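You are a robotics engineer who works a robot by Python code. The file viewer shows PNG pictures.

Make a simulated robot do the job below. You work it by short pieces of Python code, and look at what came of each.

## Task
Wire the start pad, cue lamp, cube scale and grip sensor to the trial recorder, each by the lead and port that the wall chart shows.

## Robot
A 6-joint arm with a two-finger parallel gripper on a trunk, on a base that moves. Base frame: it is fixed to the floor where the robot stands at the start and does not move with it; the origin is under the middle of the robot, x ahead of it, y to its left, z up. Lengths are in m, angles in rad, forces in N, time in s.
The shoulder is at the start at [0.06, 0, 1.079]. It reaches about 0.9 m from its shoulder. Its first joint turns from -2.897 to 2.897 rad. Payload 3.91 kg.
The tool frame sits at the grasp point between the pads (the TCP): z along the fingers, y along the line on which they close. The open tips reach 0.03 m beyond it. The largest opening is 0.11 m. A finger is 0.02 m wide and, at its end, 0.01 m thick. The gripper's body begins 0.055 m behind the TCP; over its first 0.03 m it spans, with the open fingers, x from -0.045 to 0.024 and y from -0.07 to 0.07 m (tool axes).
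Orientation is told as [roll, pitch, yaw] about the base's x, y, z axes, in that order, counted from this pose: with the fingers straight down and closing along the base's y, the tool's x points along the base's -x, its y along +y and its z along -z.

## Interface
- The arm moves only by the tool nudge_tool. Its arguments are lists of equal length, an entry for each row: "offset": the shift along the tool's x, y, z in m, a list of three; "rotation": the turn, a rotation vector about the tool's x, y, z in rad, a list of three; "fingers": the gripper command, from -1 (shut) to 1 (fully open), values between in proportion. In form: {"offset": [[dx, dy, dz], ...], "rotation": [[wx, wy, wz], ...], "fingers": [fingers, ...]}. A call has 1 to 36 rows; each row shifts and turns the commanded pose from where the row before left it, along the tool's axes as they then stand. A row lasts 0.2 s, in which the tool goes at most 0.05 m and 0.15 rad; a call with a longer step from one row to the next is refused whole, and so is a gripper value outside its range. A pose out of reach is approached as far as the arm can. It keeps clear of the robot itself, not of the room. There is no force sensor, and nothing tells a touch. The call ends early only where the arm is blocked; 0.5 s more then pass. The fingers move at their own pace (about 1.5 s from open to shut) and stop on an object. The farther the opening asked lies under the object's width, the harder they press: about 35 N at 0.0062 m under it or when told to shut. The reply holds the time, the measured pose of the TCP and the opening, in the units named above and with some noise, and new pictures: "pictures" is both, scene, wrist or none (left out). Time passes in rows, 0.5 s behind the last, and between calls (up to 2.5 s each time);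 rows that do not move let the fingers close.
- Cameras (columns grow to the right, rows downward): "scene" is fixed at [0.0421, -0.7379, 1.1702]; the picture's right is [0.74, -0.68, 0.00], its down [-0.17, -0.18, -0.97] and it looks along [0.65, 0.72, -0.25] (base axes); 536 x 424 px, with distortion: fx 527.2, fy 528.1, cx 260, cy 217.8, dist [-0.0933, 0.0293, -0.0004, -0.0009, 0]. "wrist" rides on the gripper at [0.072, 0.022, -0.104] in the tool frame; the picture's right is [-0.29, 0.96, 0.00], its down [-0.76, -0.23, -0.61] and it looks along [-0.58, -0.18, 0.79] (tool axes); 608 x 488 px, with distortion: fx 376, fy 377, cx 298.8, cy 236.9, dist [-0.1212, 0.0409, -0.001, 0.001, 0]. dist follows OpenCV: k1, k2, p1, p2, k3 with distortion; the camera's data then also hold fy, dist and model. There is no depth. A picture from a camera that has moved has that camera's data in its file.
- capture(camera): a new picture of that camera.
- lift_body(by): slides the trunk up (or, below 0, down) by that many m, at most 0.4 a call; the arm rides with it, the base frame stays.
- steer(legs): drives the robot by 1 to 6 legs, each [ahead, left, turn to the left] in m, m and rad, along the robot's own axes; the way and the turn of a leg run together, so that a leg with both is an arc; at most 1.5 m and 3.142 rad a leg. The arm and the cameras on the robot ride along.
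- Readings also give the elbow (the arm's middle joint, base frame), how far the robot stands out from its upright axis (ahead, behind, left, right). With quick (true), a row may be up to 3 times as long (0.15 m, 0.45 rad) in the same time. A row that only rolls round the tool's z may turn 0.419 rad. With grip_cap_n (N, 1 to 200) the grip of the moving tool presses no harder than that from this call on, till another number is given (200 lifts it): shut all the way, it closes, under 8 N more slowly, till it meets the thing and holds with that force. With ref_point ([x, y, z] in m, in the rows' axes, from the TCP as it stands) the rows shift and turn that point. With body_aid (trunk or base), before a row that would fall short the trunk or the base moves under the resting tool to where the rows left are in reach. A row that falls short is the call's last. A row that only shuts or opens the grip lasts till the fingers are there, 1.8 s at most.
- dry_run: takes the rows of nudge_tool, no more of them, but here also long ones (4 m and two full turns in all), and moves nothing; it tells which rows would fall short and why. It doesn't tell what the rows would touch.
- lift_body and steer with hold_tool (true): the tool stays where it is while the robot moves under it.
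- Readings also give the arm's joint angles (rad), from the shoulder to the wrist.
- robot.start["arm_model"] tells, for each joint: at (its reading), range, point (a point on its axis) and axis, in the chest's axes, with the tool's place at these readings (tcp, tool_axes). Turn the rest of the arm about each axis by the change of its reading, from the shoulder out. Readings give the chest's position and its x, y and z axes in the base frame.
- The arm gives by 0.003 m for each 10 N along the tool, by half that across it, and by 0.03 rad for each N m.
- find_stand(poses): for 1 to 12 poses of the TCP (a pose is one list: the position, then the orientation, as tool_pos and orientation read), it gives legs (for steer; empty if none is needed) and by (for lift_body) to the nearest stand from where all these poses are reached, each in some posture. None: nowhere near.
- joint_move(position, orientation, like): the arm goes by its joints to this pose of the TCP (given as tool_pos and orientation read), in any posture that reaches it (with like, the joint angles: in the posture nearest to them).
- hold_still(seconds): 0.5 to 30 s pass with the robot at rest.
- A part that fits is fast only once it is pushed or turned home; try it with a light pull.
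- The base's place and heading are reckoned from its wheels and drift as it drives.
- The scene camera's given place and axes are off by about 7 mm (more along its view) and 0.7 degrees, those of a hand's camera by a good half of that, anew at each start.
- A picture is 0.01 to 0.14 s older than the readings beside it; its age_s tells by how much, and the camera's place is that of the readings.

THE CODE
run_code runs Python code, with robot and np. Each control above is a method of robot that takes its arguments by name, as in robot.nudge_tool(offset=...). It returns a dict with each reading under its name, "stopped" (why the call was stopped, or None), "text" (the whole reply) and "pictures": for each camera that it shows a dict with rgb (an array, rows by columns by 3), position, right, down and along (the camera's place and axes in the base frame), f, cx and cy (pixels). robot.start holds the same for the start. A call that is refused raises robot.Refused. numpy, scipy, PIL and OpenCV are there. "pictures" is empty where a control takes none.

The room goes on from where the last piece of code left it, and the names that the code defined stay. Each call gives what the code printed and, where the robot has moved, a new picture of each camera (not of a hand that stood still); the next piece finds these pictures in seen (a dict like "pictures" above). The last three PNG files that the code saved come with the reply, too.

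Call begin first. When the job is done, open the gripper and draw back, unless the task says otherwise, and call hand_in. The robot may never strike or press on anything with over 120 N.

Request:
begin()

```text
The code runs in /workdir/runs/start0.
clock: 0.0
tool_pos: [0.2948, -0.3322, 1.143]
orientation: [-0.001, 0.0, 0.0]
opening: 0.1103
joint angles: [0.955, 0.305, 0.0, 1.438, 0.0, 1.398, -0.956]
elbow: [0.1052, -0.0678, 1.4339]
trunk travel left (down, up): [-0.519, 0.071]
robot x, y, heading: [0.0009, -0.0008, -0.003]
stands out: [0.349, 0.296, 0.296, 0.402]
chest position: [0.0005, -0.0003, 1.0788]
chest axes: [[1.0, 0.0, -0.0002], [0.0, 1.0, 0.0002], [0.0002, -0.0002, 1.0]]
at 0 s; pictures: scene, wrist
```

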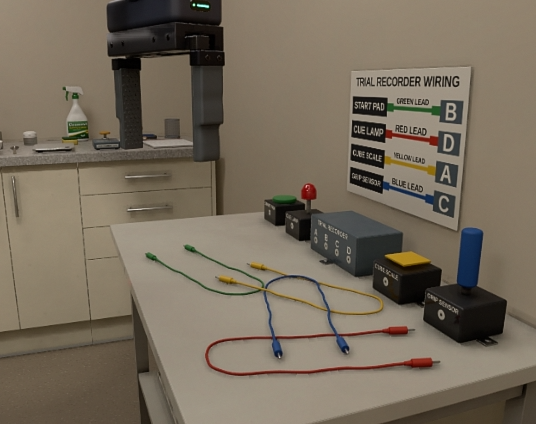

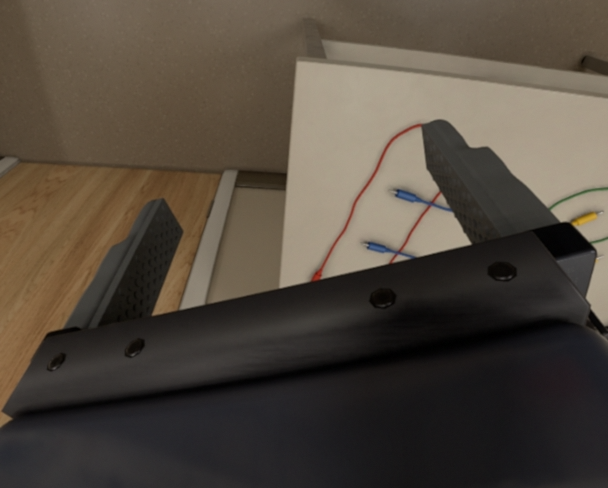

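```python
from PIL import Image
import cv2
for k,v in robot.start.items():
    if k!='pictures': print(k,':',v)
for c,p in robot.start['pictures'].items():
    print(c,{k:(v if k!='rgb' else v.shape) for k,v in p.items()})
im=robot.start['pictures']['scene']['rgb']
Image.fromarray(im).resize((536*3,424*3),Image.LANCZOS).save('s.png')
Image.fromarray(im[50:350,250:536]).resize((286*5,300*5),Image.LANCZOS).save('s2.png')
```

```text
stopped : None
text : clock: 0.0
tool_pos: [0.2948, -0.3322, 1.143]
orientation: [-0.001, 0.0, 0.0]
opening: 0.1103
joint angles: [0.955, 0.305, 0.0, 1.438, 0.0, 1.398, -0.956]
elbow: [0.1052, -0.0678, 1.4339]
trunk travel left (down, up): [-0.519, 0.071]
robot x, y, heading: [0.0009, -0.0008, -0.003]
stands out: [0.349, 0.296, 0.296, 0.402]
chest position: [0.0005, -0.0003, 1.0788]
chest axes: [[1.0, 0.0, -0.0002], [0.0, 1.0, 0.0002], [0.0002, -0.0002, 1.0]]
clock : 0.0
tool_pos : [0.2948, -0.3322, 1.143]
orientation : [-0.001, 0.0, 0.0]
opening : 0.1103
joint angles : [0.955, 0.305, 0.0, 1.438, 0.0, 1.398, -0.956]
elbow : [0.1052, -0.0678, 1.4339]
trunk travel left (down, up) : [-0.519, 0.071]
robot x, y, heading : [0.0009, -0.0008, -0.003]
stands out : [0.349, 0.296, 0.296, 0.402]
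chest position : [0.0005, -0.0003, 1.0788]
chest axes : [[1.0, 0.0, -0.0002], [0.0, 1.0, 0.0002], [0.0002, -0.0002, 1.0]]
arm_model : {'at': [0.95522, 0.30473, 0.0, 1.43815, 0.00017, 1.39853, -0.95609], 'range': [[-2.86234, 2.86234], [-1.46608, 2.05949], [0.0, 0.0], [0.03491, 2.6529], [-2.86234, 2.86234], [-2.00713, 2.00713], [-3.00197, 3.00197]], 'point': [[0.0598, 0.0002, -0.1655], [0.0598, 0.0002, 0.0002], [0.0787, -0.0265, 0.1043], [0.1063, -0.0655, 0.3564], [0.1645, -0.1478, 0.3085], [0.2945, -0.3316, 0.2694], [0.2945, -0.3316, 0.1994]], 'axis': [[0.0002, -0.0002, -1.0], [0.8164, 0.5775, 0.0], [0.0, 0.0, 0.0], [0.8164, 0.5775, 0.0], [0.569, -0.8044, -0.171], [0.8164, 0.5775, 0.0001], [0.0004, -0.0003, -1.0]], 'slides': [False, False, False, False, False, False, False], 'tcp': [0.2946, -0.3317, 0.0644], 'tool_axes': [[-1.0, -0.001, -0.0004], [-0.001, 1.0, -0.0003], [0.0004, -0.0003, -1.0]]}
scene {'position': array([ 0.0421, -0.7379,  1.1702]), 'right': array([ 0.7377, -0.6752,  0.    ]), 'down': array([-0.1657, -0.181 , -0.9694]), 'along': array([ 0.6545,  0.7151, -0.2454]), 'f': 527.2, 'cx': 260.0, 'cy': 217.8, 'fy': 528.1, 'dist': array([-0.0933,  0.0293, -0.0004, -0.0009,  0.    ]), 'model': 'radial', 'age_s': 0.081, 'rgb': (424, 536, 3)}
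wrist {'position': array([ 0.2219, -0.3086,  1.249 ]), 'right': array([2.903e-01, 9.569e-01, 1.000e-04]), 'down': array([ 0.7601, -0.2306,  0.6076]), 'along': array([ 0.5814, -0.1763, -0.7942]), 'f': 376.0, 'cx': 298.8, 'cy': 236.9, 'fy': 377.0, 'dist': array([-0.1212,  0.0409, -0.001 ,  0.001 ,  0.    ]), 'model': 'radial', 'age_s': 0.085, 'rgb': (488, 608, 3)}
at 0 s; pictures: s.png, s2.png
```

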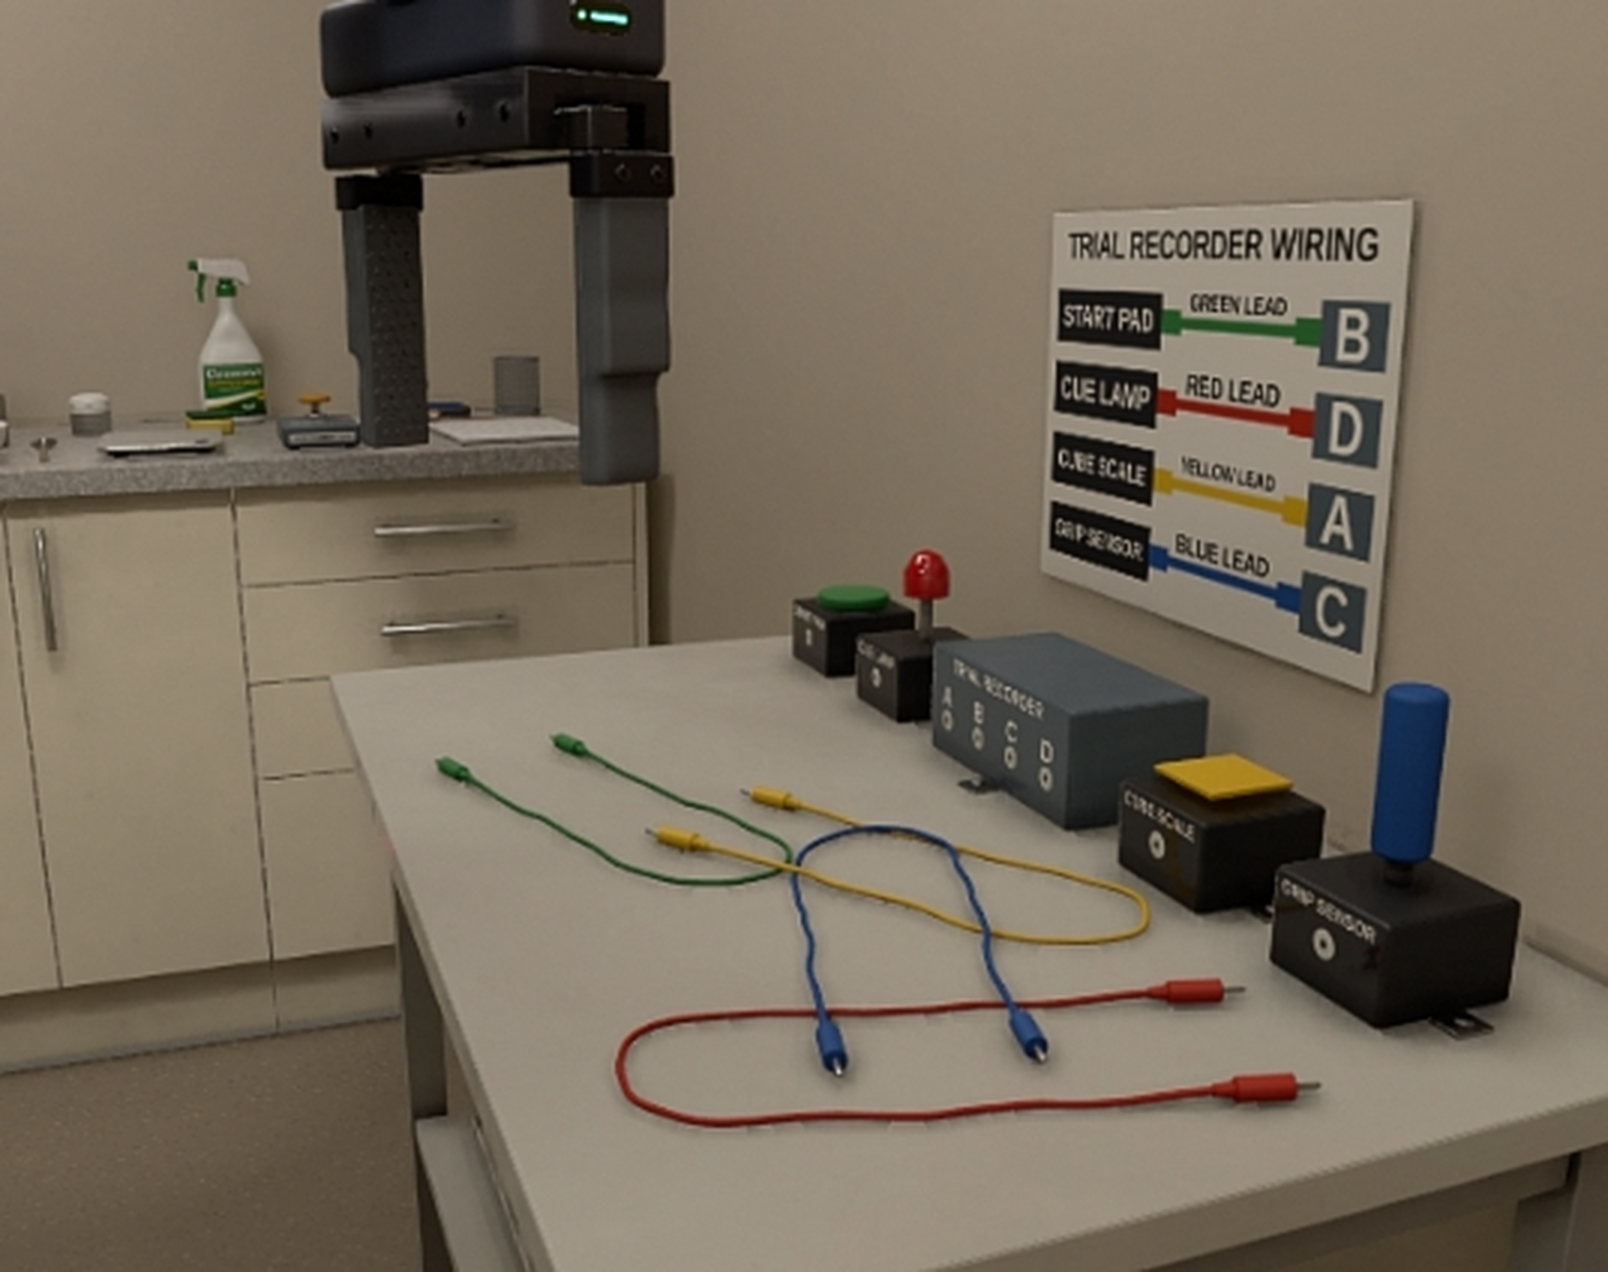

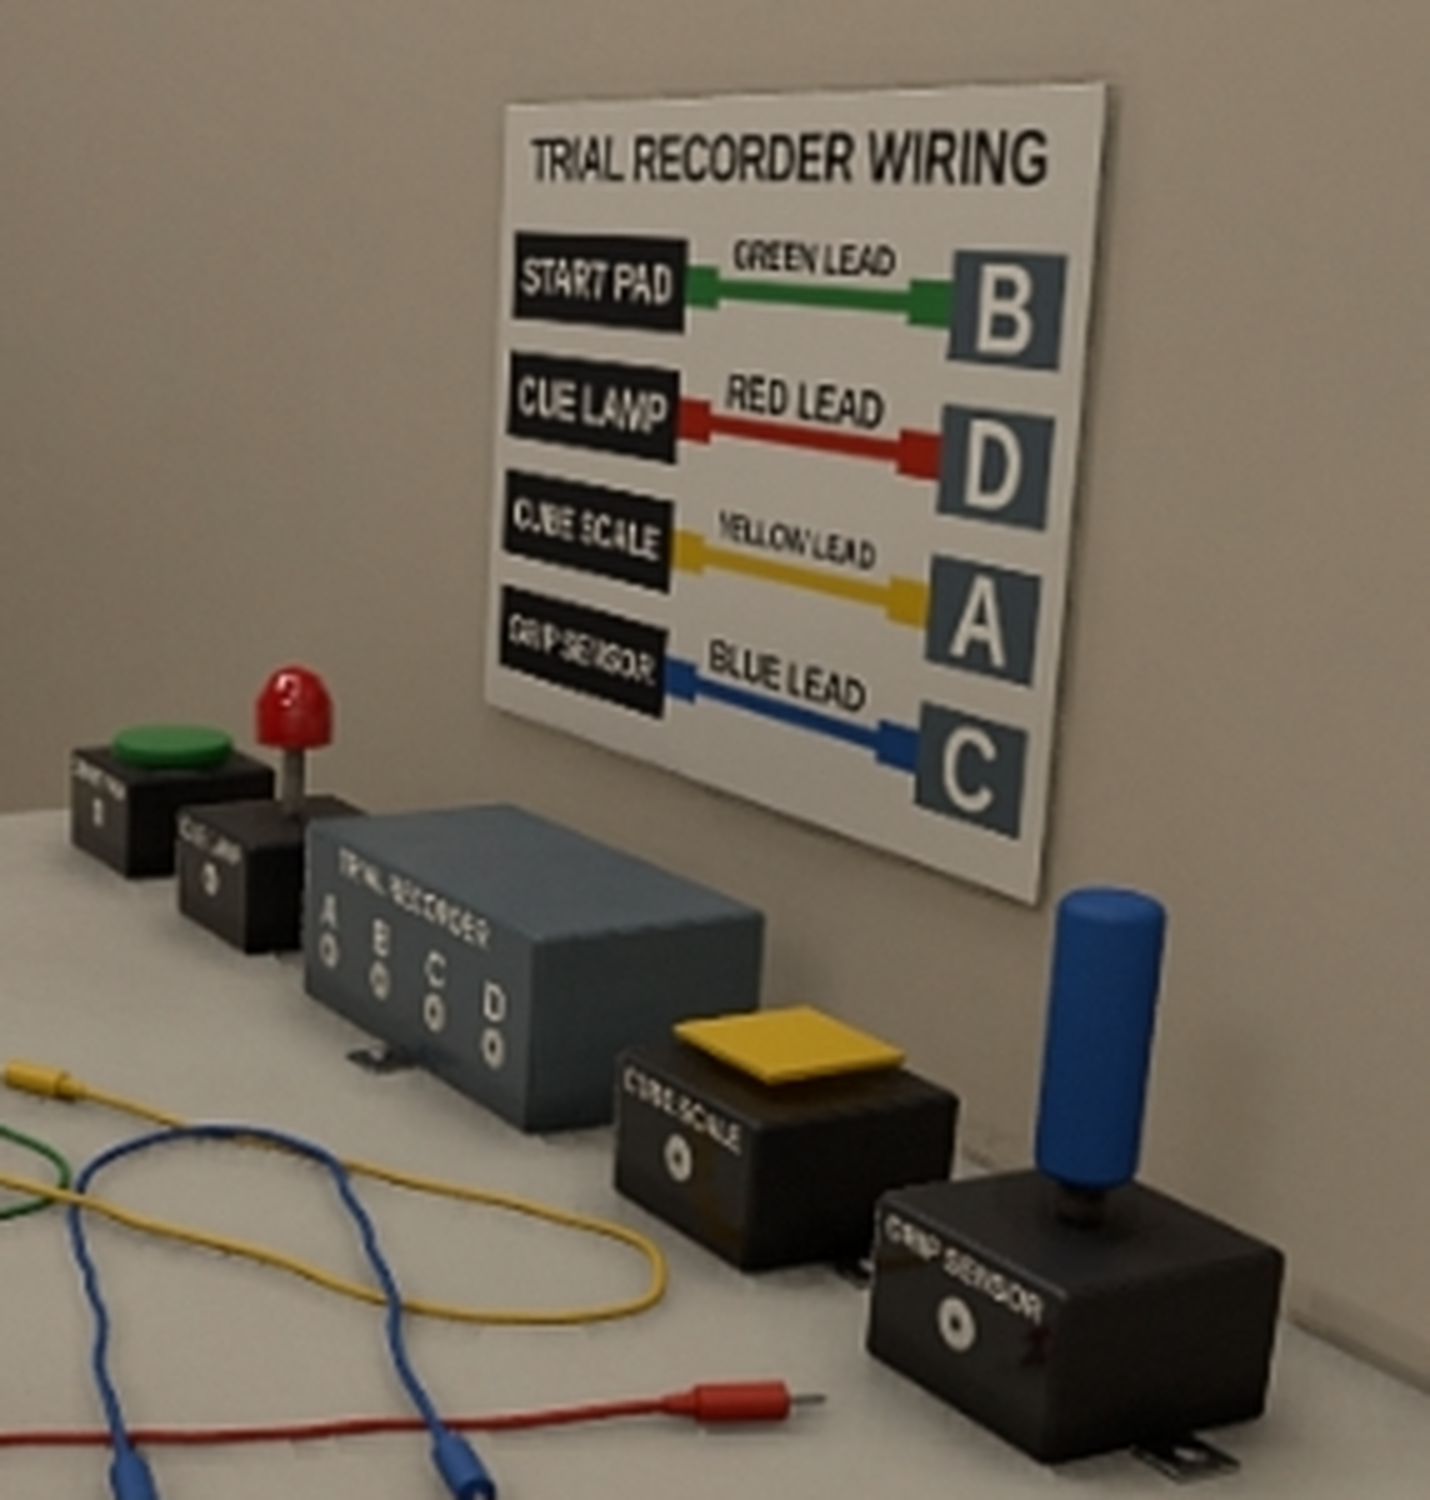

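```python
from scipy.spatial.transform import Rotation as Rot
np.set_printoptions(precision=4,suppress=True,linewidth=160)
R0=np.diag([-1.,1,-1])
def o2R(o): return Rot.from_euler('xyz',o).as_matrix()@R0
def R2o(R): return Rot.from_matrix(R@R0.T).as_euler('xyz')
def Kd(p): return np.array([[p['f'],0,p['cx']],[0,p['fy'],p['cy']],[0,0,1.]]),np.array(p['dist'],float)
def camR(p):
    M=np.stack([p['right'],p['down'],p['along']],1)
    u,s,vt=np.linalg.svd(M); return u@vt
def ray(p,uv):
    K,d=Kd(p)
    n=cv2.undistortPointsIter(np.array([[uv]],float),K,d,None,None,(3,50,1e-9))[0,0]
    v=camR(p)@np.array([n[0],n[1],1]); return np.array(p['position']),v/np.linalg.norm(v)
def proj(p,X):
    K,d=Kd(p); X=np.atleast_2d(np.array(X,float))
    Xc=(X-p['position'])@camR(p)
    return cv2.projectPoints(Xc,np.zeros(3),np.zeros(3),K,d)[0][:,0].squeeze()
def onz(p,uv,z):
    o,v=ray(p,uv); return o+v*(z-o[2])/v[2]
def tri(obs):
    A=np.zeros((3,3));b=np.zeros(3);rs=[]
    for p,uv in obs:
        o,v=ray(p,uv);M=np.eye(3)-np.outer(v,v);A+=M;b+=M@o;rs.append((o,M))
    X=np.linalg.solve(A,b)
    return X,np.array([np.linalg.norm(M@(X-o)) for o,M in rs])
S0=robot.start['pictures']['scene'];W0=robot.start['pictures']['wrist']
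print(tri([(S0,(279,357)),(W0,(391,190))]))
print(tri([(S0,(347,352)),(W0,(363,243))]))
print(tri([(S0,(226,279)),(W0,(588,217))]))
```

```text
(array([ 0.512 , -0.2629,  0.7984]), array([0.0011, 0.0011]))
(array([ 0.5942, -0.3186,  0.7974]), array([0.0016, 0.0016]))
(array([0.6496, 0.0293, 0.7972]), array([0.0032, 0.0032]))
at 0 s; pictures: none, as the robot has not moved
```

```python
zt=0.79
for n,uv in dict(tbl_farleft=(331,676),tbl_near=(553,1270),tbl_right=(1600,1090),start_l=(793,657),start_r=(830,677),lamp_l=(857,697),lamp_r=(901,721),rec_l=(933,745),rec_r=(1066,829),rec_rb=(1200,800),sc_l=(1119,868),sc_r=(1195,912),gr_l=(1271,962),gr_r=(1380,1028),gr_rb=(1508,1000),wall=(1560,960)).items():
    print(n,onz(S0,np.array(uv)/3,zt))
for n,uv in dict(g1=(452,768),g2=(568,744),y1=(678,838),y2=(772,798),b1=(832,1048),b2=(1028,1035),r1=(1195,991),r2=(1266,1087),redloop=(620,1070),greenloop=(780,870),yloop=(1147,915),bloop=(880,828)).items():
    print(n,onz(S0,np.array(uv)/3,zt+0.007))
```

```text
tbl_farleft [0.689  0.5895 0.79  ]
tbl_near [ 0.3333 -0.2893  0.79  ]
tbl_right [ 0.7731 -0.5178  0.79  ]
start_l [1.0559 0.351  0.79  ]
start_r [1.0303 0.2732 0.79  ]
lamp_l [1.0005 0.2084 0.79  ]
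lamp_r [0.9753 0.1313 0.79  ]
rec_l [0.9454 0.0681 0.79  ]
rec_r [ 0.8707 -0.1222  0.79  ]
rec_rb [ 0.9891 -0.1521  0.79  ]
sc_l [ 0.8387 -0.1894  0.79  ]
sc_r [ 0.814  -0.2627  0.79  ]
gr_l [ 0.7854 -0.3315  0.79  ]
gr_r [ 0.7562 -0.4124  0.79  ]
gr_rb [ 0.8352 -0.4456  0.79  ]
wall [ 0.9058 -0.4455  0.79  ]
g1 [0.6198 0.2577 0.797 ]
g2 [0.7192 0.2485 0.797 ]
y1 [0.6537 0.0298 0.797 ]
y2 [0.7524 0.0466 0.797 ]
b1 [ 0.5292 -0.2432  0.797 ]
b2 [ 0.6094 -0.2999  0.797 ]
r1 [ 0.7112 -0.3298  0.797 ]
r2 [ 0.6498 -0.4092  0.797 ]
redloop [ 0.44   -0.1911  0.797 ]
greenloop [ 0.6656 -0.0567  0.797 ]
yloop [ 0.7756 -0.2545  0.797 ]
bloop [ 0.7653 -0.0471  0.797 ]
at 0 s; pictures: none, as the robot has not moved
```

```python
import pickle,time
AM=robot.start['arm_model']
q0=np.array(AM['at']);AX=np.array(AM['axis']);PT=np.array(AM['point']);RNG=np.array(AM['range'])
TCP0=np.array(AM['tcp']);TR0=np.array(AM['tool_axes']).T
JI=[0,1,3,4,5,6]
def fk(q,full=False):
    R=np.eye(3);t=np.zeros(3);axs=[];pts=[]
    for i in JI:
        a=AX[i]/np.linalg.norm(AX[i]);axs.append(R@a);pts.append(R@PT[i]+t)
        Ri=Rot.from_rotvec(a*(q[i]-q0[i])).as_matrix()
        t=t+R@(PT[i]-Ri@PT[i]);R=R@Ri
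    if full: return R@TCP0+t,R@TR0,np.array(axs),np.array(pts)
    return R@TCP0+t,R@TR0
def ik(p,R,q,it=40):
    q=np.array(q,float)
    for _ in range(it):
        pp,RR,a,pt=fk(q,True)
        e=np.r_[p-pp,0.3*Rot.from_matrix(R@RR.T).as_rotvec()]
        if np.linalg.norm(e)<1e-5: break
        J=np.vstack([np.cross(a,pp-pt).T,0.3*a.T])
        d=J.T@np.linalg.solve(J@J.T+1e-5*np.eye(6),e)
        m=np.abs(d).max()
        q[JI]+=d*(min(1,0.4/m))
    return q,np.linalg.norm(e)
ST=dict(r=robot.start,f=1.0)
def upd(r):
    ST['r']=r
    if r.get('stopped'): print('STOPPED:',r['stopped'])
    return r
def cur(): 
    r=ST['r'];return np.array(r['tool_pos']),o2R(r['orientation'])
def mkrows(p,R,wps,step=0.04,rstep=0.12):
    off=[];rot=[]
    for p1,R1 in wps:
        p1=np.array(p1,float)
        rv=Rot.from_matrix(R.T@R1).as_rotvec()
        n=max(1,int(np.ceil(max(np.linalg.norm(p1-p)/step,np.linalg.norm(rv)/rstep))))
        dp=(p1-p)/n;dR=Rot.from_rotvec(rv/n).as_matrix()
        for i in range(n):
            off.append((R.T@dp).tolist());rot.append((rv/n).tolist());R=R@dR;p=p+dp
    return off,rot
def path(wps,f=None,step=0.04,rstep=0.12,pictures=None,**kw):
    if f is not None: ST['f']=f
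    p,R=cur();off,rot=mkrows(p,R,wps,step,rstep)
    for i in range(0,len(off),36):
        a=dict(offset=off[i:i+36],rotation=rot[i:i+36],fingers=[ST['f']]*len(off[i:i+36]),**kw)
        r=upd(robot.nudge_tool(**a))
        if r.get('stopped'): break
    return r
def goto(p,R,**kw): return path([(p,R)],**kw)
def show():
    r=ST['r'];print('t',r['clock'],'pos',r['tool_pos'],'ori',r['orientation'],'open',r['opening'],'q',r['joint angles'],'base',r['robot x, y, heading'],'chest',r['chest position'])
def Rz(a): return Rot.from_euler('z',a).as_matrix()
def Ry(a): return Rot.from_euler('y',a).as_matrix()
def Rx(a): return Rot.from_euler('x',a).as_matrix()
SH=[]
def snap(cam='wrist'):
    r=robot.capture(camera=cam)
    p=dict(r['pictures'][cam])
    if 'tool_pos' in r: ST['r']=r
    p['tp'],p['tR']=cur();p['base']=ST['r']['robot x, y, heading'];p['cam']=cam;p['open']=ST['r']['opening']
    SH.append(p);return p
def save(p,name,s=2,box=None):
    im=p['rgb'] if isinstance(p,dict) else p
    if box is not None: im=im[max(0,box[1]):box[3],max(0,box[0]):box[2]]
    Image.fromarray(im).resize((int(im.shape[1]*s),int(im.shape[0]*s)),Image.BICUBIC).save(name)
r=goto([0.50,-0.25,1.12],o2R([0,0,-0.37]));print(r['text'])
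r=robot.capture(camera='wrist');print(r.keys());print(r['text'])
p=snap();save(p,'a.png')
```

```text
clock: 1.7
tool_pos: [0.5013, -0.249, 1.1225]
orientation: [-0.002, 0.004, -0.372]
opening: 0.1103
joint angles: [0.513, 0.588, 0.0, 1.108, -0.002, 1.449, -0.143]
elbow: [0.2159, -0.0865, 1.4003]
joints allow a turn about the tool's z of: [3.142, -2.793]
trunk travel left (down, up): [-0.519, 0.071]
robot x, y, heading: [0.0009, -0.0008, -0.003]
stands out: [0.555, 0.296, 0.296, 0.319]
chest position: [0.0017, -0.0003, 1.0787]
chest axes: [[1.0, -0.0001, -0.0008], [0.0001, 1.0, 0.0002], [0.0008, -0.0002, 1.0]]
dict_keys(['stopped', 'text', 'taken', 'pictures'])
taken
at 2 s; pictures: scene, wrist, a.png
```

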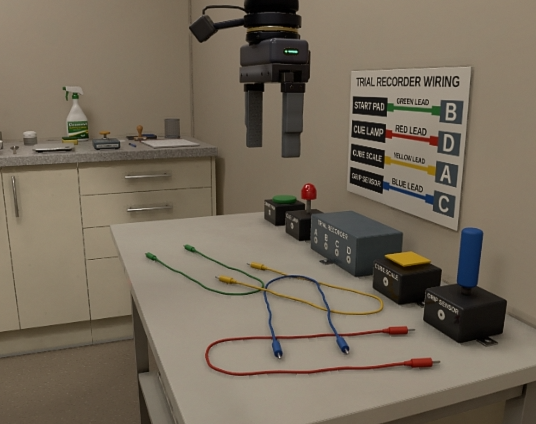

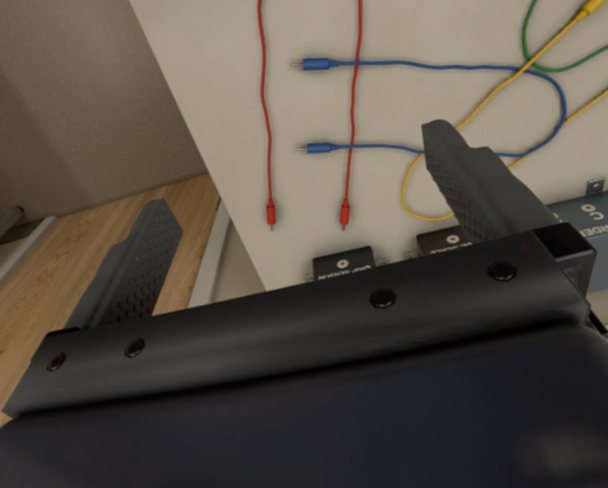

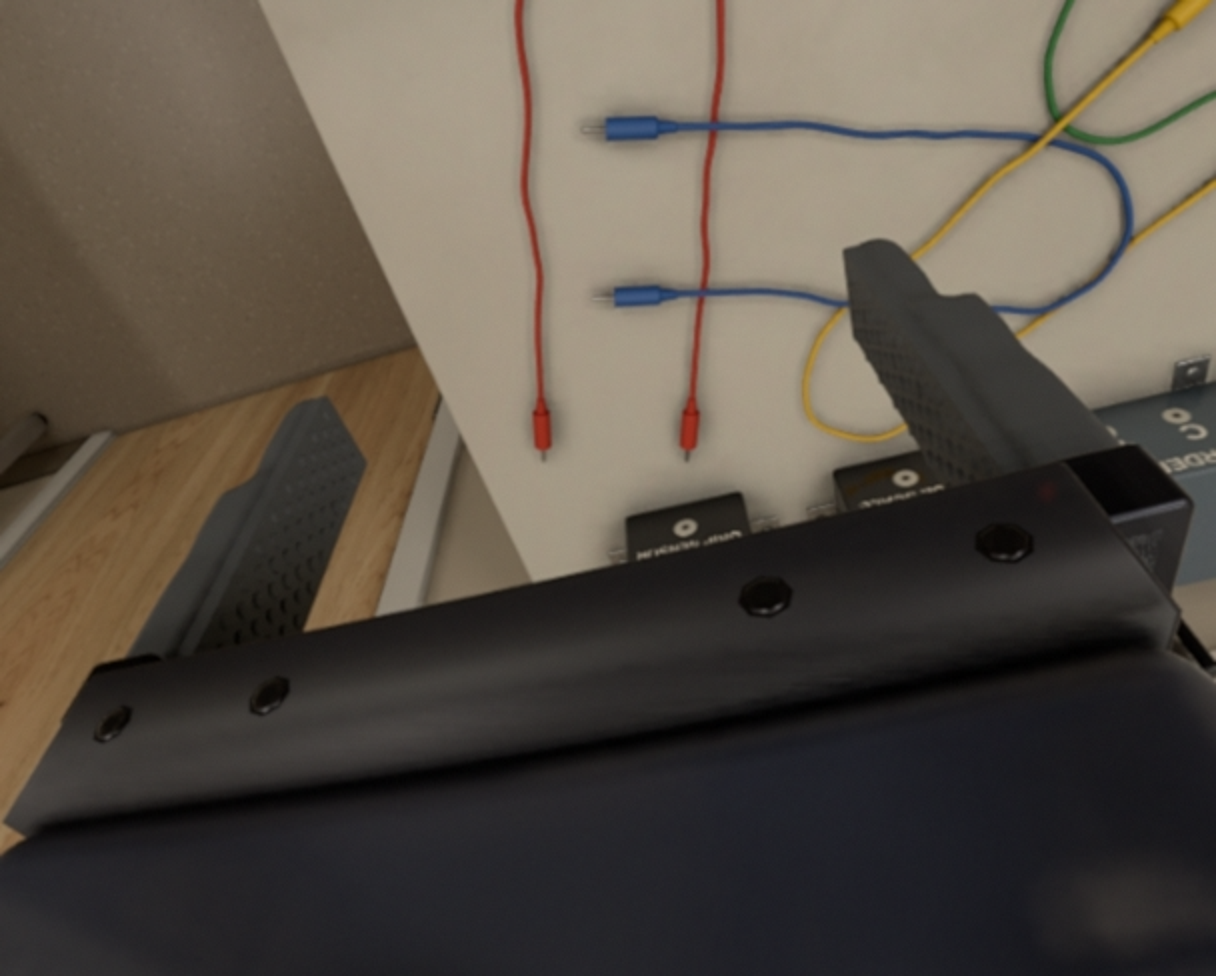

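```python
def settle(t=0.5):
    return upd(robot.hold_still(seconds=t))
for i in range(3):
    settle();show()
    p=snap();print(p['tR'].T@(p['position']-p['tp']),(p['tR'].T@camR(p)).ravel(),p['age_s'])
goto([0.68,-0.12,1.02],o2R([0,0,-0.37]));settle();show();p=snap();save(p,'a.png')
goto([0.66,0.14,1.08],o2R([0,0,-0.37]));settle();show();p=snap();save(p,'b.png')
```

```text
t 2.2 pos [0.5009, -0.2492, 1.1226] ori [0.0, -0.001, -0.369] open 0.1103 q [0.517, 0.585, 0.0, 1.112, 0.0, 1.443, -0.148] base [0.0009, -0.0008, -0.003] chest [0.0017, -0.0002, 1.0787]
[ 0.0712  0.0223 -0.1036] [-0.2882 -0.7606 -0.5817  0.9576 -0.2287 -0.1753  0.0003 -0.6075  0.7943] 0.094
t 2.7 pos [0.5008, -0.2492, 1.1226] ori [0.001, -0.002, -0.366] open 0.1103 q [0.517, 0.585, 0.0, 1.112, 0.0, 1.443, -0.148] base [0.0009, -0.0008, -0.003] chest [0.0017, -0.0002, 1.0787]
[ 0.071   0.0225 -0.1036] [-0.2907 -0.7607 -0.5804  0.9568 -0.2302 -0.1776  0.0015 -0.6069  0.7948] 0.104
t 3.2 pos [0.5008, -0.2492, 1.1226] ori [0.001, -0.002, -0.366] open 0.1103 q [0.517, 0.585, 0.0, 1.112, 0.0, 1.443, -0.148] base [0.0009, -0.0008, -0.003] chest [0.0017, -0.0002, 1.0787]
[ 0.071   0.0225 -0.1036] [-0.2907 -0.7607 -0.5803  0.9568 -0.2302 -0.1776  0.0015 -0.6069  0.7948] 0.081
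t 6.2 pos [0.6783, -0.1206, 1.0196] ori [0.0, 0.001, -0.365] open 0.1103 q [0.195, 1.037, 0.0, 0.637, 0.0, 1.466, 0.173] base [0.0009, -0.0008, -0.003] chest [0.0015, 0.0005, 1.0789]
t 8.9 pos [0.6634, 0.1416, 1.0801] ori [-0.001, 0.002, -0.377] open 0.1103 q [-0.229, 0.962, 0.0, 0.6, 0.0, 1.578, 0.606] base [0.0009, -0.0008, -0.003] chest [0.0021, 0.0006, 1.0791]
at 9 s; pictures: scene, wrist, a.png, b.png
```

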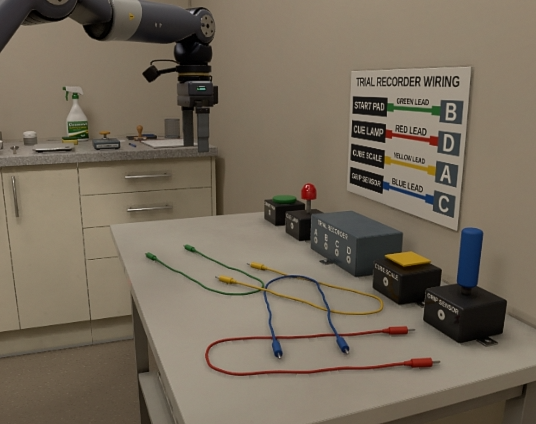

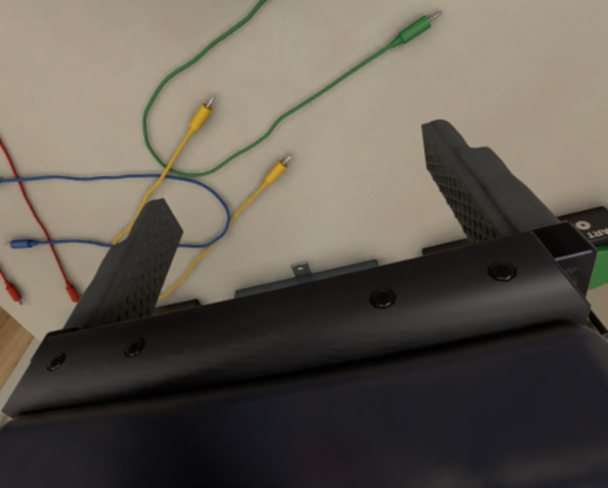

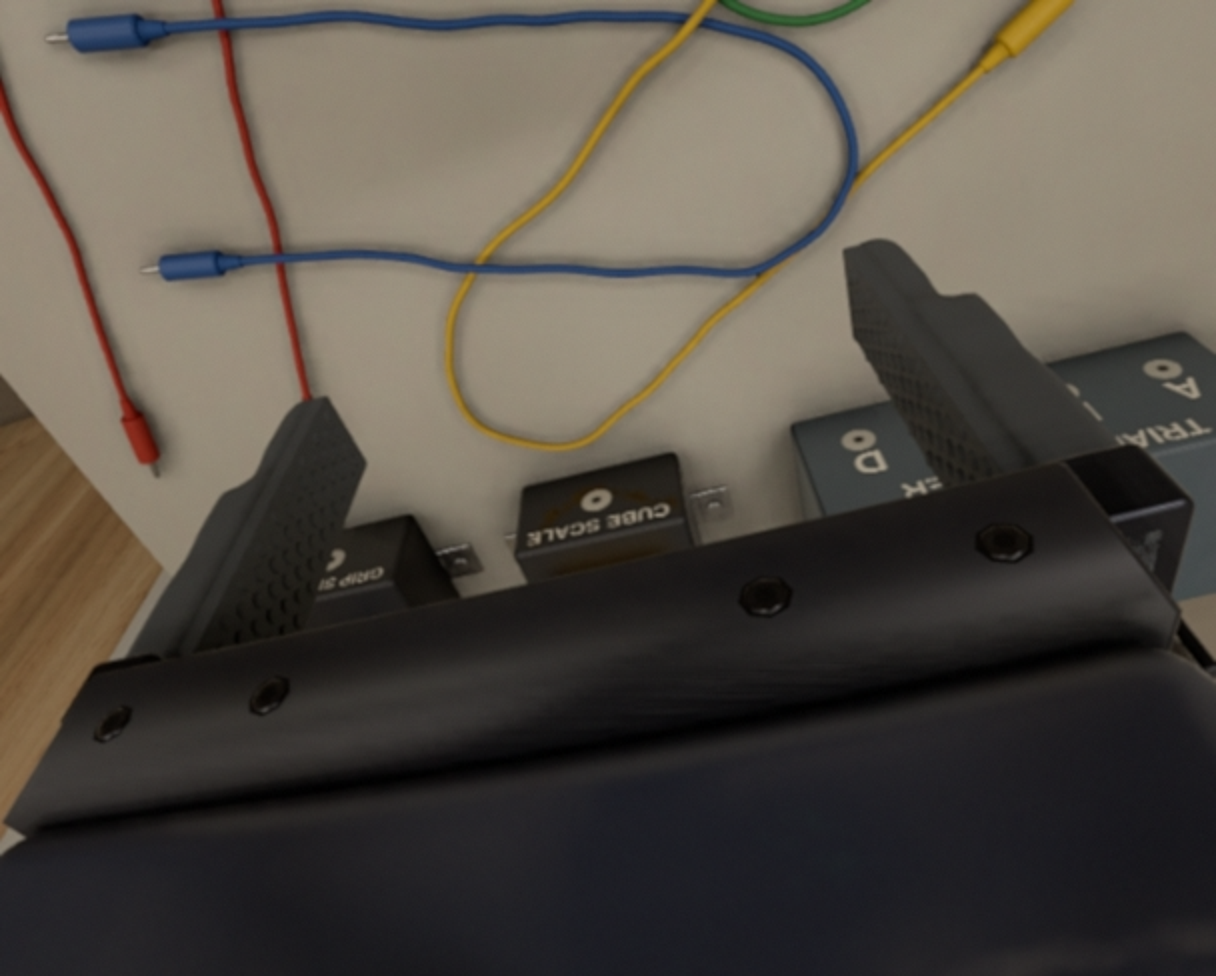

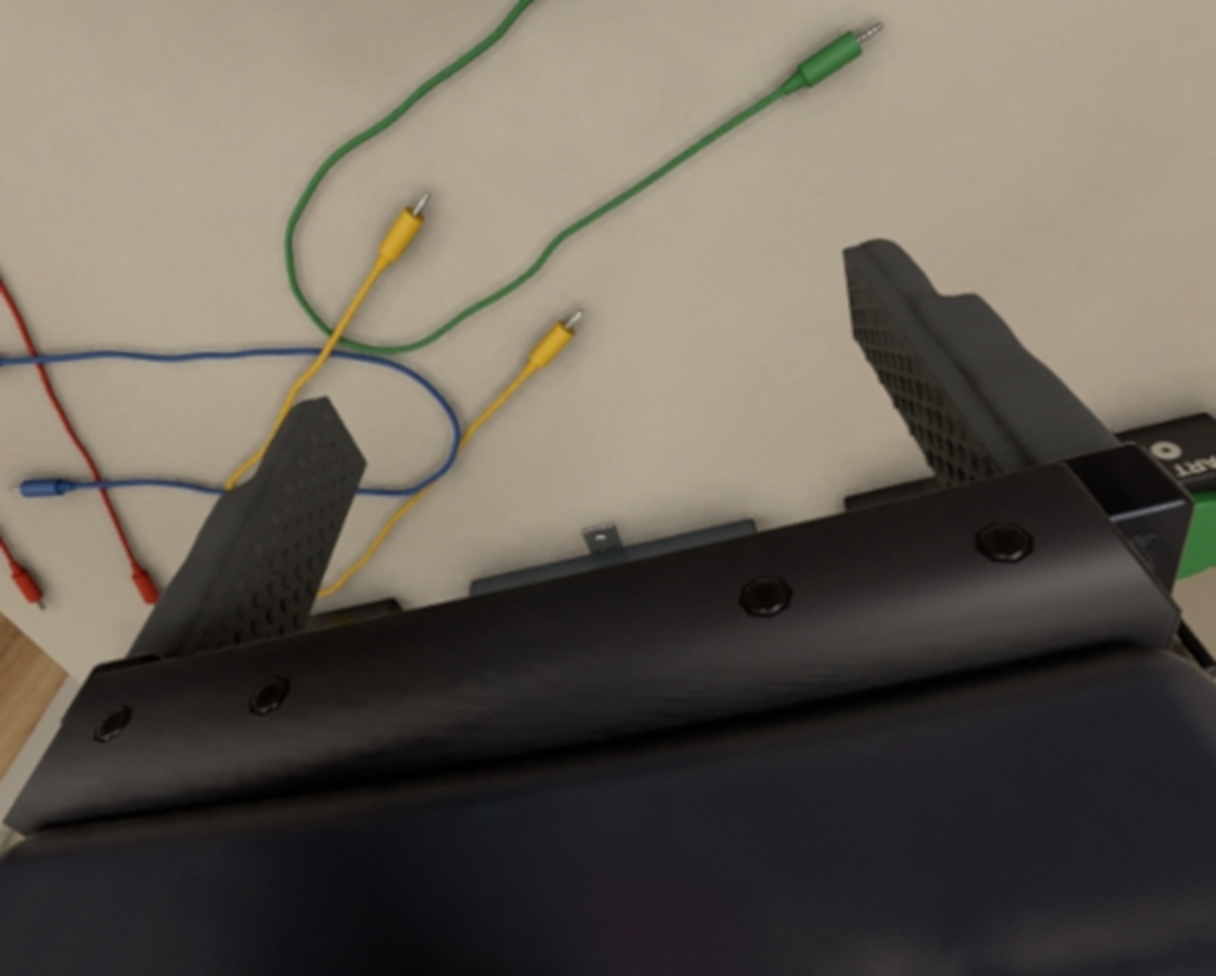

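```python
for p in SH[:4]: print(p['position'],p['right'],p['down'],p['along'])
A,B,C=SH[0],SH[4],SH[5]
h=lambda *a:np.array(a)/2
s3=lambda *a:np.array(a)/3
print('grip',tri([(A,h(685,527)),(S0,s3(1323,943))]))
print('scale',tri([(A,h(904,478)),(B,h(596,499)),(S0,s3(1157,845))]))
print('D',tri([(B,h(857,440)),(S0,s3(1046,778))]))
print('C',tri([(A,h(1176,416)),(S0,s3(1010,758))]))
print('A',tri([(B,h(1161,369)),(S0,s3(947,720))]))
print('start',tri([(C,h(1166,450)),(S0,s3(809,637))]))
print('b2 tip',tri([(A,h(594,298)),(B,h(141,271))]), 'b1 tip',tri([(A,h(582,130)),(B,h(47,39))]))
for n,p,a,b in [('b1',A,(582,130),(658,127)),('b2',A,(594,298),(661,295)),('r1',A,(687,460),(691,411)),('r2',A,(544,460),(541,412)),('y1',C,(427,194),(388,253)),('y2',C,(581,312),(537,361)),('g2',C,(881,25),(803,77))]:
    t=onz(p,h(*a),0.797);e=onz(p,h(*b),0.797);d=t-e
    print(n,t,e,np.linalg.norm(d),np.degrees(np.arctan2(d[1],d[0])))
```

```text
[ 0.442  -0.2018  1.229 ] [ 0.616   0.7877 -0.0038] [ 0.6285 -0.4885  0.6053] [ 0.4749 -0.3753 -0.796 ]
[ 0.4424 -0.2027  1.2261] [0.6142 0.7892 0.    ] [ 0.6264 -0.4875  0.6083] [ 0.4801 -0.3736 -0.7937]
[ 0.4423 -0.2028  1.2261] [0.6139 0.7894 0.    ] [ 0.6266 -0.4873  0.6082] [ 0.4802 -0.3733 -0.7938]
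[ 0.4423 -0.2028  1.2261] [0.6139 0.7894 0.    ] [ 0.6266 -0.4873  0.6082] [ 0.4801 -0.3733 -0.7938]
grip (array([ 0.761 , -0.3735,  0.8228]), array([0.0003, 0.0003]))
scale (array([ 0.8165, -0.2291,  0.8221]), array([0.0017, 0.0026, 0.0019]))
D (array([ 0.8663, -0.1042,  0.8219]), array([0.0022, 0.0022]))
C (array([ 0.8919, -0.0527,  0.8191]), array([0.001, 0.001]))
A (array([0.9223, 0.0363, 0.8213]), array([0.0022, 0.0022]))
start (array([1.034 , 0.3079, 0.8199]), array([0.002, 0.002]))
b2 tip (array([ 0.5884, -0.3211,  0.8042]), array([0.0007, 0.0007])) b1 tip (array([ 0.508 , -0.2661,  0.8033]), array([0.0006, 0.0006]))
b1 [ 0.5094 -0.2676  0.797 ] [ 0.5336 -0.2339  0.797 ] 0.04142825265957393 -125.68257149382379
b2 [ 0.5915 -0.3236  0.797 ] [ 0.6152 -0.2899  0.797 ] 0.041253009119728457 -125.06742273241815
r1 [ 0.7291 -0.3476  0.797 ] [ 0.6966 -0.3224  0.797 ] 0.04116665674897877 -37.745011076151066
r2 [ 0.6666 -0.428   0.797 ] [ 0.6346 -0.4034  0.797 ] 0.040371084089218856 -37.55952451292417
y1 [0.6402 0.0475 0.797 ] [0.6491 0.0083 0.797 ] 0.04018970832009996 102.82405259709053
y2 [0.7413 0.0675 0.797 ] [0.7494 0.0278 0.797 ] 0.04054867513133191 101.56055225290021
g2 [0.7133 0.2684 0.797 ] [0.7111 0.2277 0.797 ] 0.040789583933754925 86.90778742980665
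at 9 s; pictures: none, as the robot has not moved
```

```python
PSI=-0.381
TF=dict(psi=PSI,o=np.zeros(3))
def T2B(X): return np.array(X,float)@Rz(TF['psi']).T+TF['o']
def B2T(X): return (np.array(X,float)-TF['o'])@Rz(TF['psi'])
def ortho(p,z=0.795,ur=(0.38,0.95),vr=(-0.25,0.80),res=0.001,grid=0.1):
    us=np.arange(ur[1],ur[0],-res);vs=np.arange(vr[1],vr[0],-res)
    U,V=np.meshgrid(us,vs,indexing='ij')
    X=T2B(np.stack([U.ravel(),V.ravel(),np.full(U.size,z)],1))
    Xc=(X-p['position'])@camR(p)
    x=Xc[:,0]/Xc[:,2];y=Xc[:,1]/Xc[:,2];r2=x*x+y*y;k1,k2,p1,p2,k3=p['dist']
    g=1+k1*r2+k2*r2*r2
    px=p['f']*(x*g+2*p1*x*y+p2*(r2+2*x*x))+p['cx'];py=p['fy']*(y*g+p1*(r2+2*y*y)+2*p2*x*y)+p['cy']
    px[Xc[:,2]<=0]=-9
    im=cv2.remap(p['rgb'],px.reshape(U.shape).astype('f'),py.reshape(U.shape).astype('f'),cv2.INTER_CUBIC)
    if grid:
        for u in np.arange(np.ceil(ur[0]/grid)*grid,ur[1],grid):
            r=int(round((ur[1]-u)/res));im[r:r+1,::4]=255;cv2.putText(im,'%.2f'%u,(2,r-2),0,0.45,(255,255,255),1)
        for v in np.arange(np.ceil(vr[0]/grid)*grid,vr[1],grid):
            c=int(round((vr[1]-v)/res));im[::4,c:c+1]=255;cv2.putText(im,'%.2f'%v,(c+2,14),0,0.45,(255,255,255),1)
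    return im
save(ortho(S0,z=0.793,res=0.0008),'a.png',1)
```

```text
at 9 s; pictures: a.png
```

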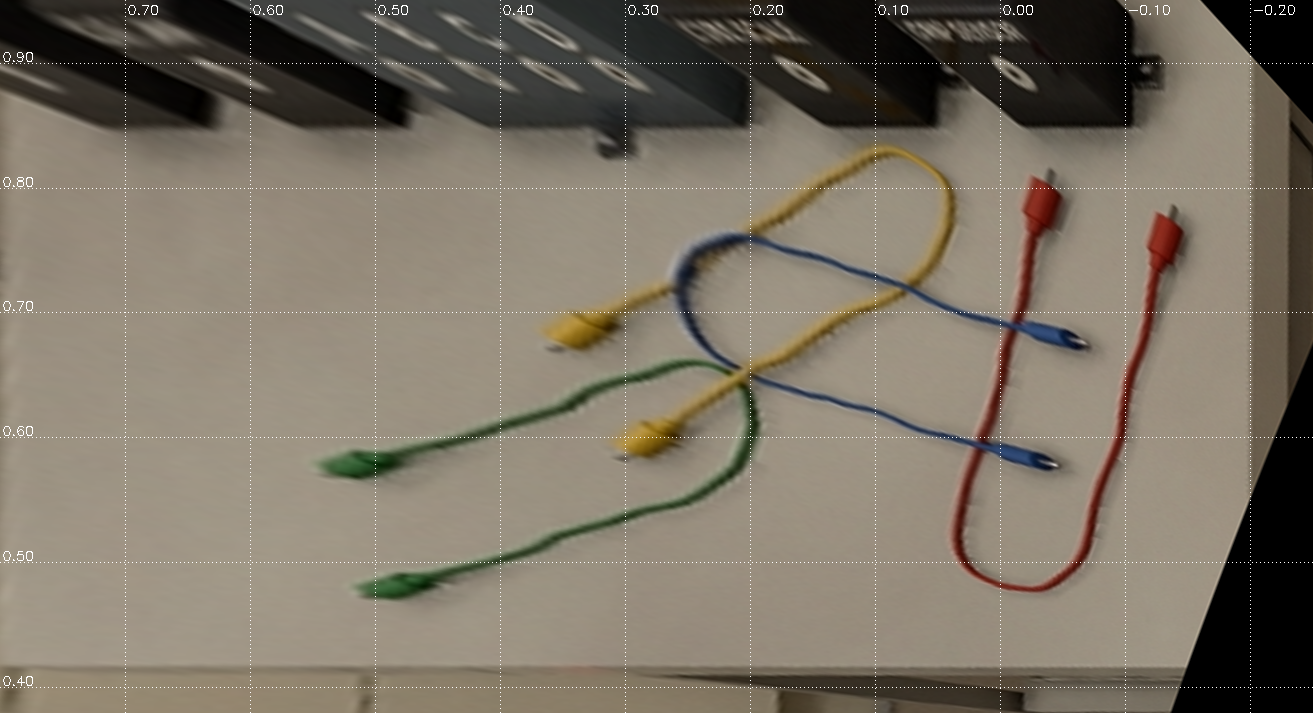

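```python
def RF(al,th,roll=0): return Rz(al)@Rx(roll)@Ry(-th)@np.diag([1.,-1,-1])
def ik_all(pc,Rc,n=6):
    az=-np.arctan2(pc[1]-0.2*Rc[1,2],pc[0]-0.2*Rc[0,2]-0.06);out=[]
    for q5,q6,q7 in [(0,1,0),(0,1,2.5),(0,1,-2.5),(1.2,1,2),(-1.2,1,-2),(1.2,1,-2),(-1.2,1,2)][:n+1]:
        q,e=ik(pc,Rc,[az,0.8,0,1.0,q5,q6,q7])
        if e<1e-3:
            q=(q+np.pi)%(2*np.pi)-np.pi
            if q[5]<0: q[5]*=-1;q[4]+=np.pi;q[6]+=np.pi;q=(q+np.pi)%(2*np.pi)-np.pi
            if q[3]>0: return q
    return None
th=np.radians(35)
PL=dict(y2=(0.68,0.335,124),y1=(0.6,0.28,124),b2=(0.68,-0.045,-103),b1=(0.585,-0.02,-103),r1=(0.785,-0.035,-16),r2=(0.755,-0.13,-16),g2=(0.58,0.51,109),g1=(0.485,0.48,109))
SV=dict(start=.67,lamp=.52,A=.377,B=.327,C=.277,D=.227,scale=.09,grip=-.064)
for bv,cz in [(0.15,0.95),(0.3,0.95),(0.5,0.95),(0.5,1.08)]:
    print('base v',bv,'chest z',cz)
    ch=np.array([0.07,bv,cz])
    for n,(u,v,a) in PL.items():
        R=RF(np.radians(a),th);pc=np.array([u,v,0.797])-R[:,2]*0.025-ch
        q=ik_all(pc,R);print('  ',n,None if q is None else q.round(2))
    for n,v in SV.items():
        R=RF(0,th);pc=np.array([0.83,v,0.822])-R[:,2]*0.025-ch
        q=ik_all(pc,R);print('  ',n,None if q is None else q.round(2))
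```

```text
base v 0.15 chest z 0.95
   y2 [-0.12  1.16  0.    0.75  0.54  1.55  1.  ]
   y1 [-0.04  0.94  0.    1.19  0.52  1.39  0.82]
   b2 [ 0.11  1.03  0.    1.   -0.64  1.26 -1.21]
   b1 [ 0.09  0.82  0.    1.44 -0.69  1.1  -1.04]
   r1 [ 0.27  0.95  0.    1.17 -0.01  0.41 -3.13]
   r2 [0.46 0.96 0.   1.15 0.24 0.44 2.78]
   g2 [-0.44  0.94  0.    1.18  0.71  1.06  1.31]
   g1 [-0.48  0.74  0.    1.58  0.81  0.9   1.16]
   start None
   lamp [-0.58  1.32  0.    0.33 -0.38  0.99 -2.44]
   A [-0.38  1.07  0.    0.84 -0.34  0.68 -2.56]
   B [-0.3   1.02  0.    0.93 -0.3   0.62 -2.65]
   C [-0.22  0.99  0.    1.   -0.24  0.56 -2.76]
   D [-0.13  0.97  0.    1.05 -0.15  0.53 -2.9 ]
   scale [0.11 0.96 0.   1.06 0.12 0.52 2.95]
   grip [0.36 1.06 0.   0.87 0.33 0.67 2.58]
base v 0.3 chest z 0.95
   y2 [0.12 1.16 0.   0.75 0.45 1.66 0.8 ]
   y1 [0.23 0.97 0.   1.12 0.4  1.52 0.63]
   b2 [ 0.36  1.13  0.    0.81 -0.66  1.2  -1.46]
   b1 [ 0.38  0.89  0.    1.29 -0.74  1.   -1.29]
   r1 [0.51 1.09 0.   0.88 0.24 0.59 2.74]
   r2 [0.67 1.18 0.   0.7  0.34 0.71 2.56]
   g2 [-0.17  0.85  0.    1.38  0.68  1.13  1.05]
   g1 [-0.14  0.66  0.    1.75  0.73  1.01  0.89]
   start [-0.58  1.32  0.    0.33 -0.38  0.99 -2.44]
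   lamp [-0.37  1.06  0.    0.85 -0.34  0.67 -2.57]
   A [-0.13  0.97  0.    1.05 -0.15  0.53 -2.9 ]
   B [-0.05  0.96  0.    1.07 -0.06  0.51 -3.05]
   C [0.04 0.96 0.   1.07 0.05 0.51 3.07]
   D [0.13 0.97 0.   1.05 0.15 0.53 2.91]
   scale [0.35 1.05 0.   0.87 0.33 0.66 2.58]
   grip [0.57 1.31 0.   0.36 0.38 0.97 2.44]
base v 0.5 chest z 0.95
   y2 [0.41 1.37 0.   0.31 0.34 1.98 0.62]
   y1 [0.54 1.18 0.   0.7  0.25 1.82 0.42]
   b2 None
   b1 [ 0.68  1.14  0.    0.78 -0.65  1.03 -1.73]
   r1 None
   r2 None
   g2 [0.23 0.86 0.   1.36 0.53 1.32 0.77]
   g1 [0.35 0.7  0.   1.67 0.49 1.23 0.61]
   start [-0.29  1.02  0.    0.94 -0.29  0.61 -2.66]
   lamp [-0.03  0.96  0.    1.07 -0.04  0.51 -3.08]
   A [0.21 0.99 0.   1.01 0.23 0.56 2.77]
   B [0.3  1.02 0.   0.94 0.3  0.61 2.65]
   C [0.37 1.07 0.   0.85 0.34 0.68 2.56]
   D [0.45 1.13 0.   0.72 0.37 0.76 2.49]
   scale None
   grip None
base v 0.5 chest z 1.08
   y2 [0.41 1.6  0.   0.23 0.32 1.83 0.56]
   y1 [0.54 1.4  0.   0.66 0.24 1.64 0.38]
   b2 None
   b1 [ 0.68  1.37  0.    0.74 -0.73  0.88 -1.59]
   r1 None
   r2 None
   g2 [0.23 1.13 0.   1.33 0.57 1.12 0.64]
   g1 [0.35 1.02 0.   1.64 0.57 0.98 0.45]
   start [-0.29  1.24  0.    0.94 -0.43  0.41 -2.5 ]
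   lamp [-0.03  1.19  0.    1.06 -0.07  0.28 -3.04]
   A [0.21 1.21 0.   1.   0.36 0.35 2.62]
   B [0.3  1.24 0.   0.93 0.43 0.41 2.5 ]
   C [0.37 1.28 0.   0.84 0.47 0.49 2.41]
   D [0.45 1.34 0.   0.72 0.47 0.58 2.36]
   scale None
   grip None
at 9 s; pictures: none, as the robot has not moved
```

```python
r=path([([0.45,0.35,1.14],o2R([0,0,0.6])),([0.12,0.48,1.14],o2R([0,-0.0,1.4]))]);print(r['text'])
settle();p=snap()
for uv in [(0,355),(130,340)]: print(B2T(onz(S0,uv,0)))
```

```text
clock: 13.6
tool_pos: [0.1209, 0.4776, 1.134]
orientation: [-0.005, 0.0, 1.398]
opening: 0.1103
joint angles: [-1.445, 0.504, 0.0, 1.192, -0.005, 1.445, 0.047]
elbow: [0.0782, 0.1498, 1.4147]
joints allow a turn about the tool's z of: [2.967, -2.967]
trunk travel left (down, up): [-0.519, 0.071]
robot x, y, heading: [0.0009, -0.0008, -0.003]
stands out: [0.296, 0.296, 0.524, 0.296]
chest position: [0.0003, 0.0015, 1.0798]
chest axes: [[1.0, 0.0, 0.0001], [0.0, 1.0, -0.0015], [-0.0001, 0.0015, 1.0]]
[-0.047   1.7077  0.    ]
[0.5326 1.6639 0.    ]
at 14 s; pictures: scene, wrist
```

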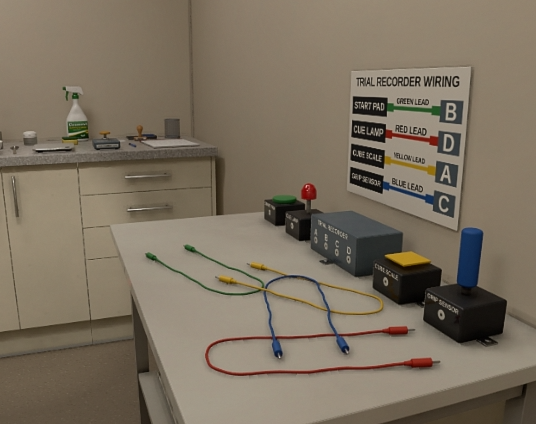

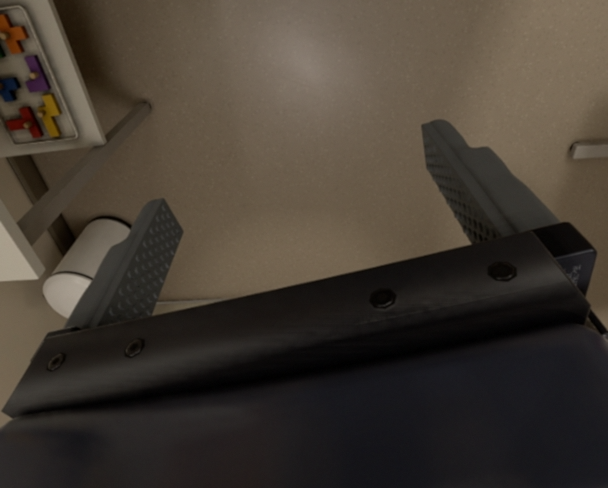

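```python
p=SH[-1];save(p,'a.png')
X,e=tri([(p,(105,143)),(S0,s3(415,1122))]);print('shelf corner',B2T(X),e)
X,e=tri([(p,(42,275)),(S0,s3(331,676))]);print('table corner',B2T(X),e)
print('foot',B2T(onz(p,(147,105),0)),'other foot',B2T(onz(p,(572,150),0)),'bin',B2T(onz(p,(110,220),0)))
for z in (0.3,0.4,0.5,0.6): print(z,B2T(onz(p,(105,143),z)),B2T(onz(p,(55,0),z)))
r=goto([0.05,0.48,1.14],o2R([0,0,2.1]));settle();p=snap();save(p,'b.png',1)
```

```text
shelf corner [0.4651 0.7463 0.3485] [0.0031 0.0031]
table corner [0.4198 0.8065 0.7879] [0.0015 0.0015]
foot [0.4801 0.7624 0.    ] other foot [-1.024   1.0427  0.    ] bin [0.793  1.2092 0.    ]
0.3 [0.498 0.766 0.3  ] [0.486  0.4193 0.3   ]
0.4 [0.4373 0.7284 0.4   ] [0.4266 0.4187 0.4   ]
0.5 [0.3766 0.6908 0.5   ] [0.3672 0.418  0.5   ]
0.6 [0.316  0.6532 0.6   ] [0.3078 0.4174 0.6   ]
at 16 s; pictures: scene, wrist, a.png, b.png
```

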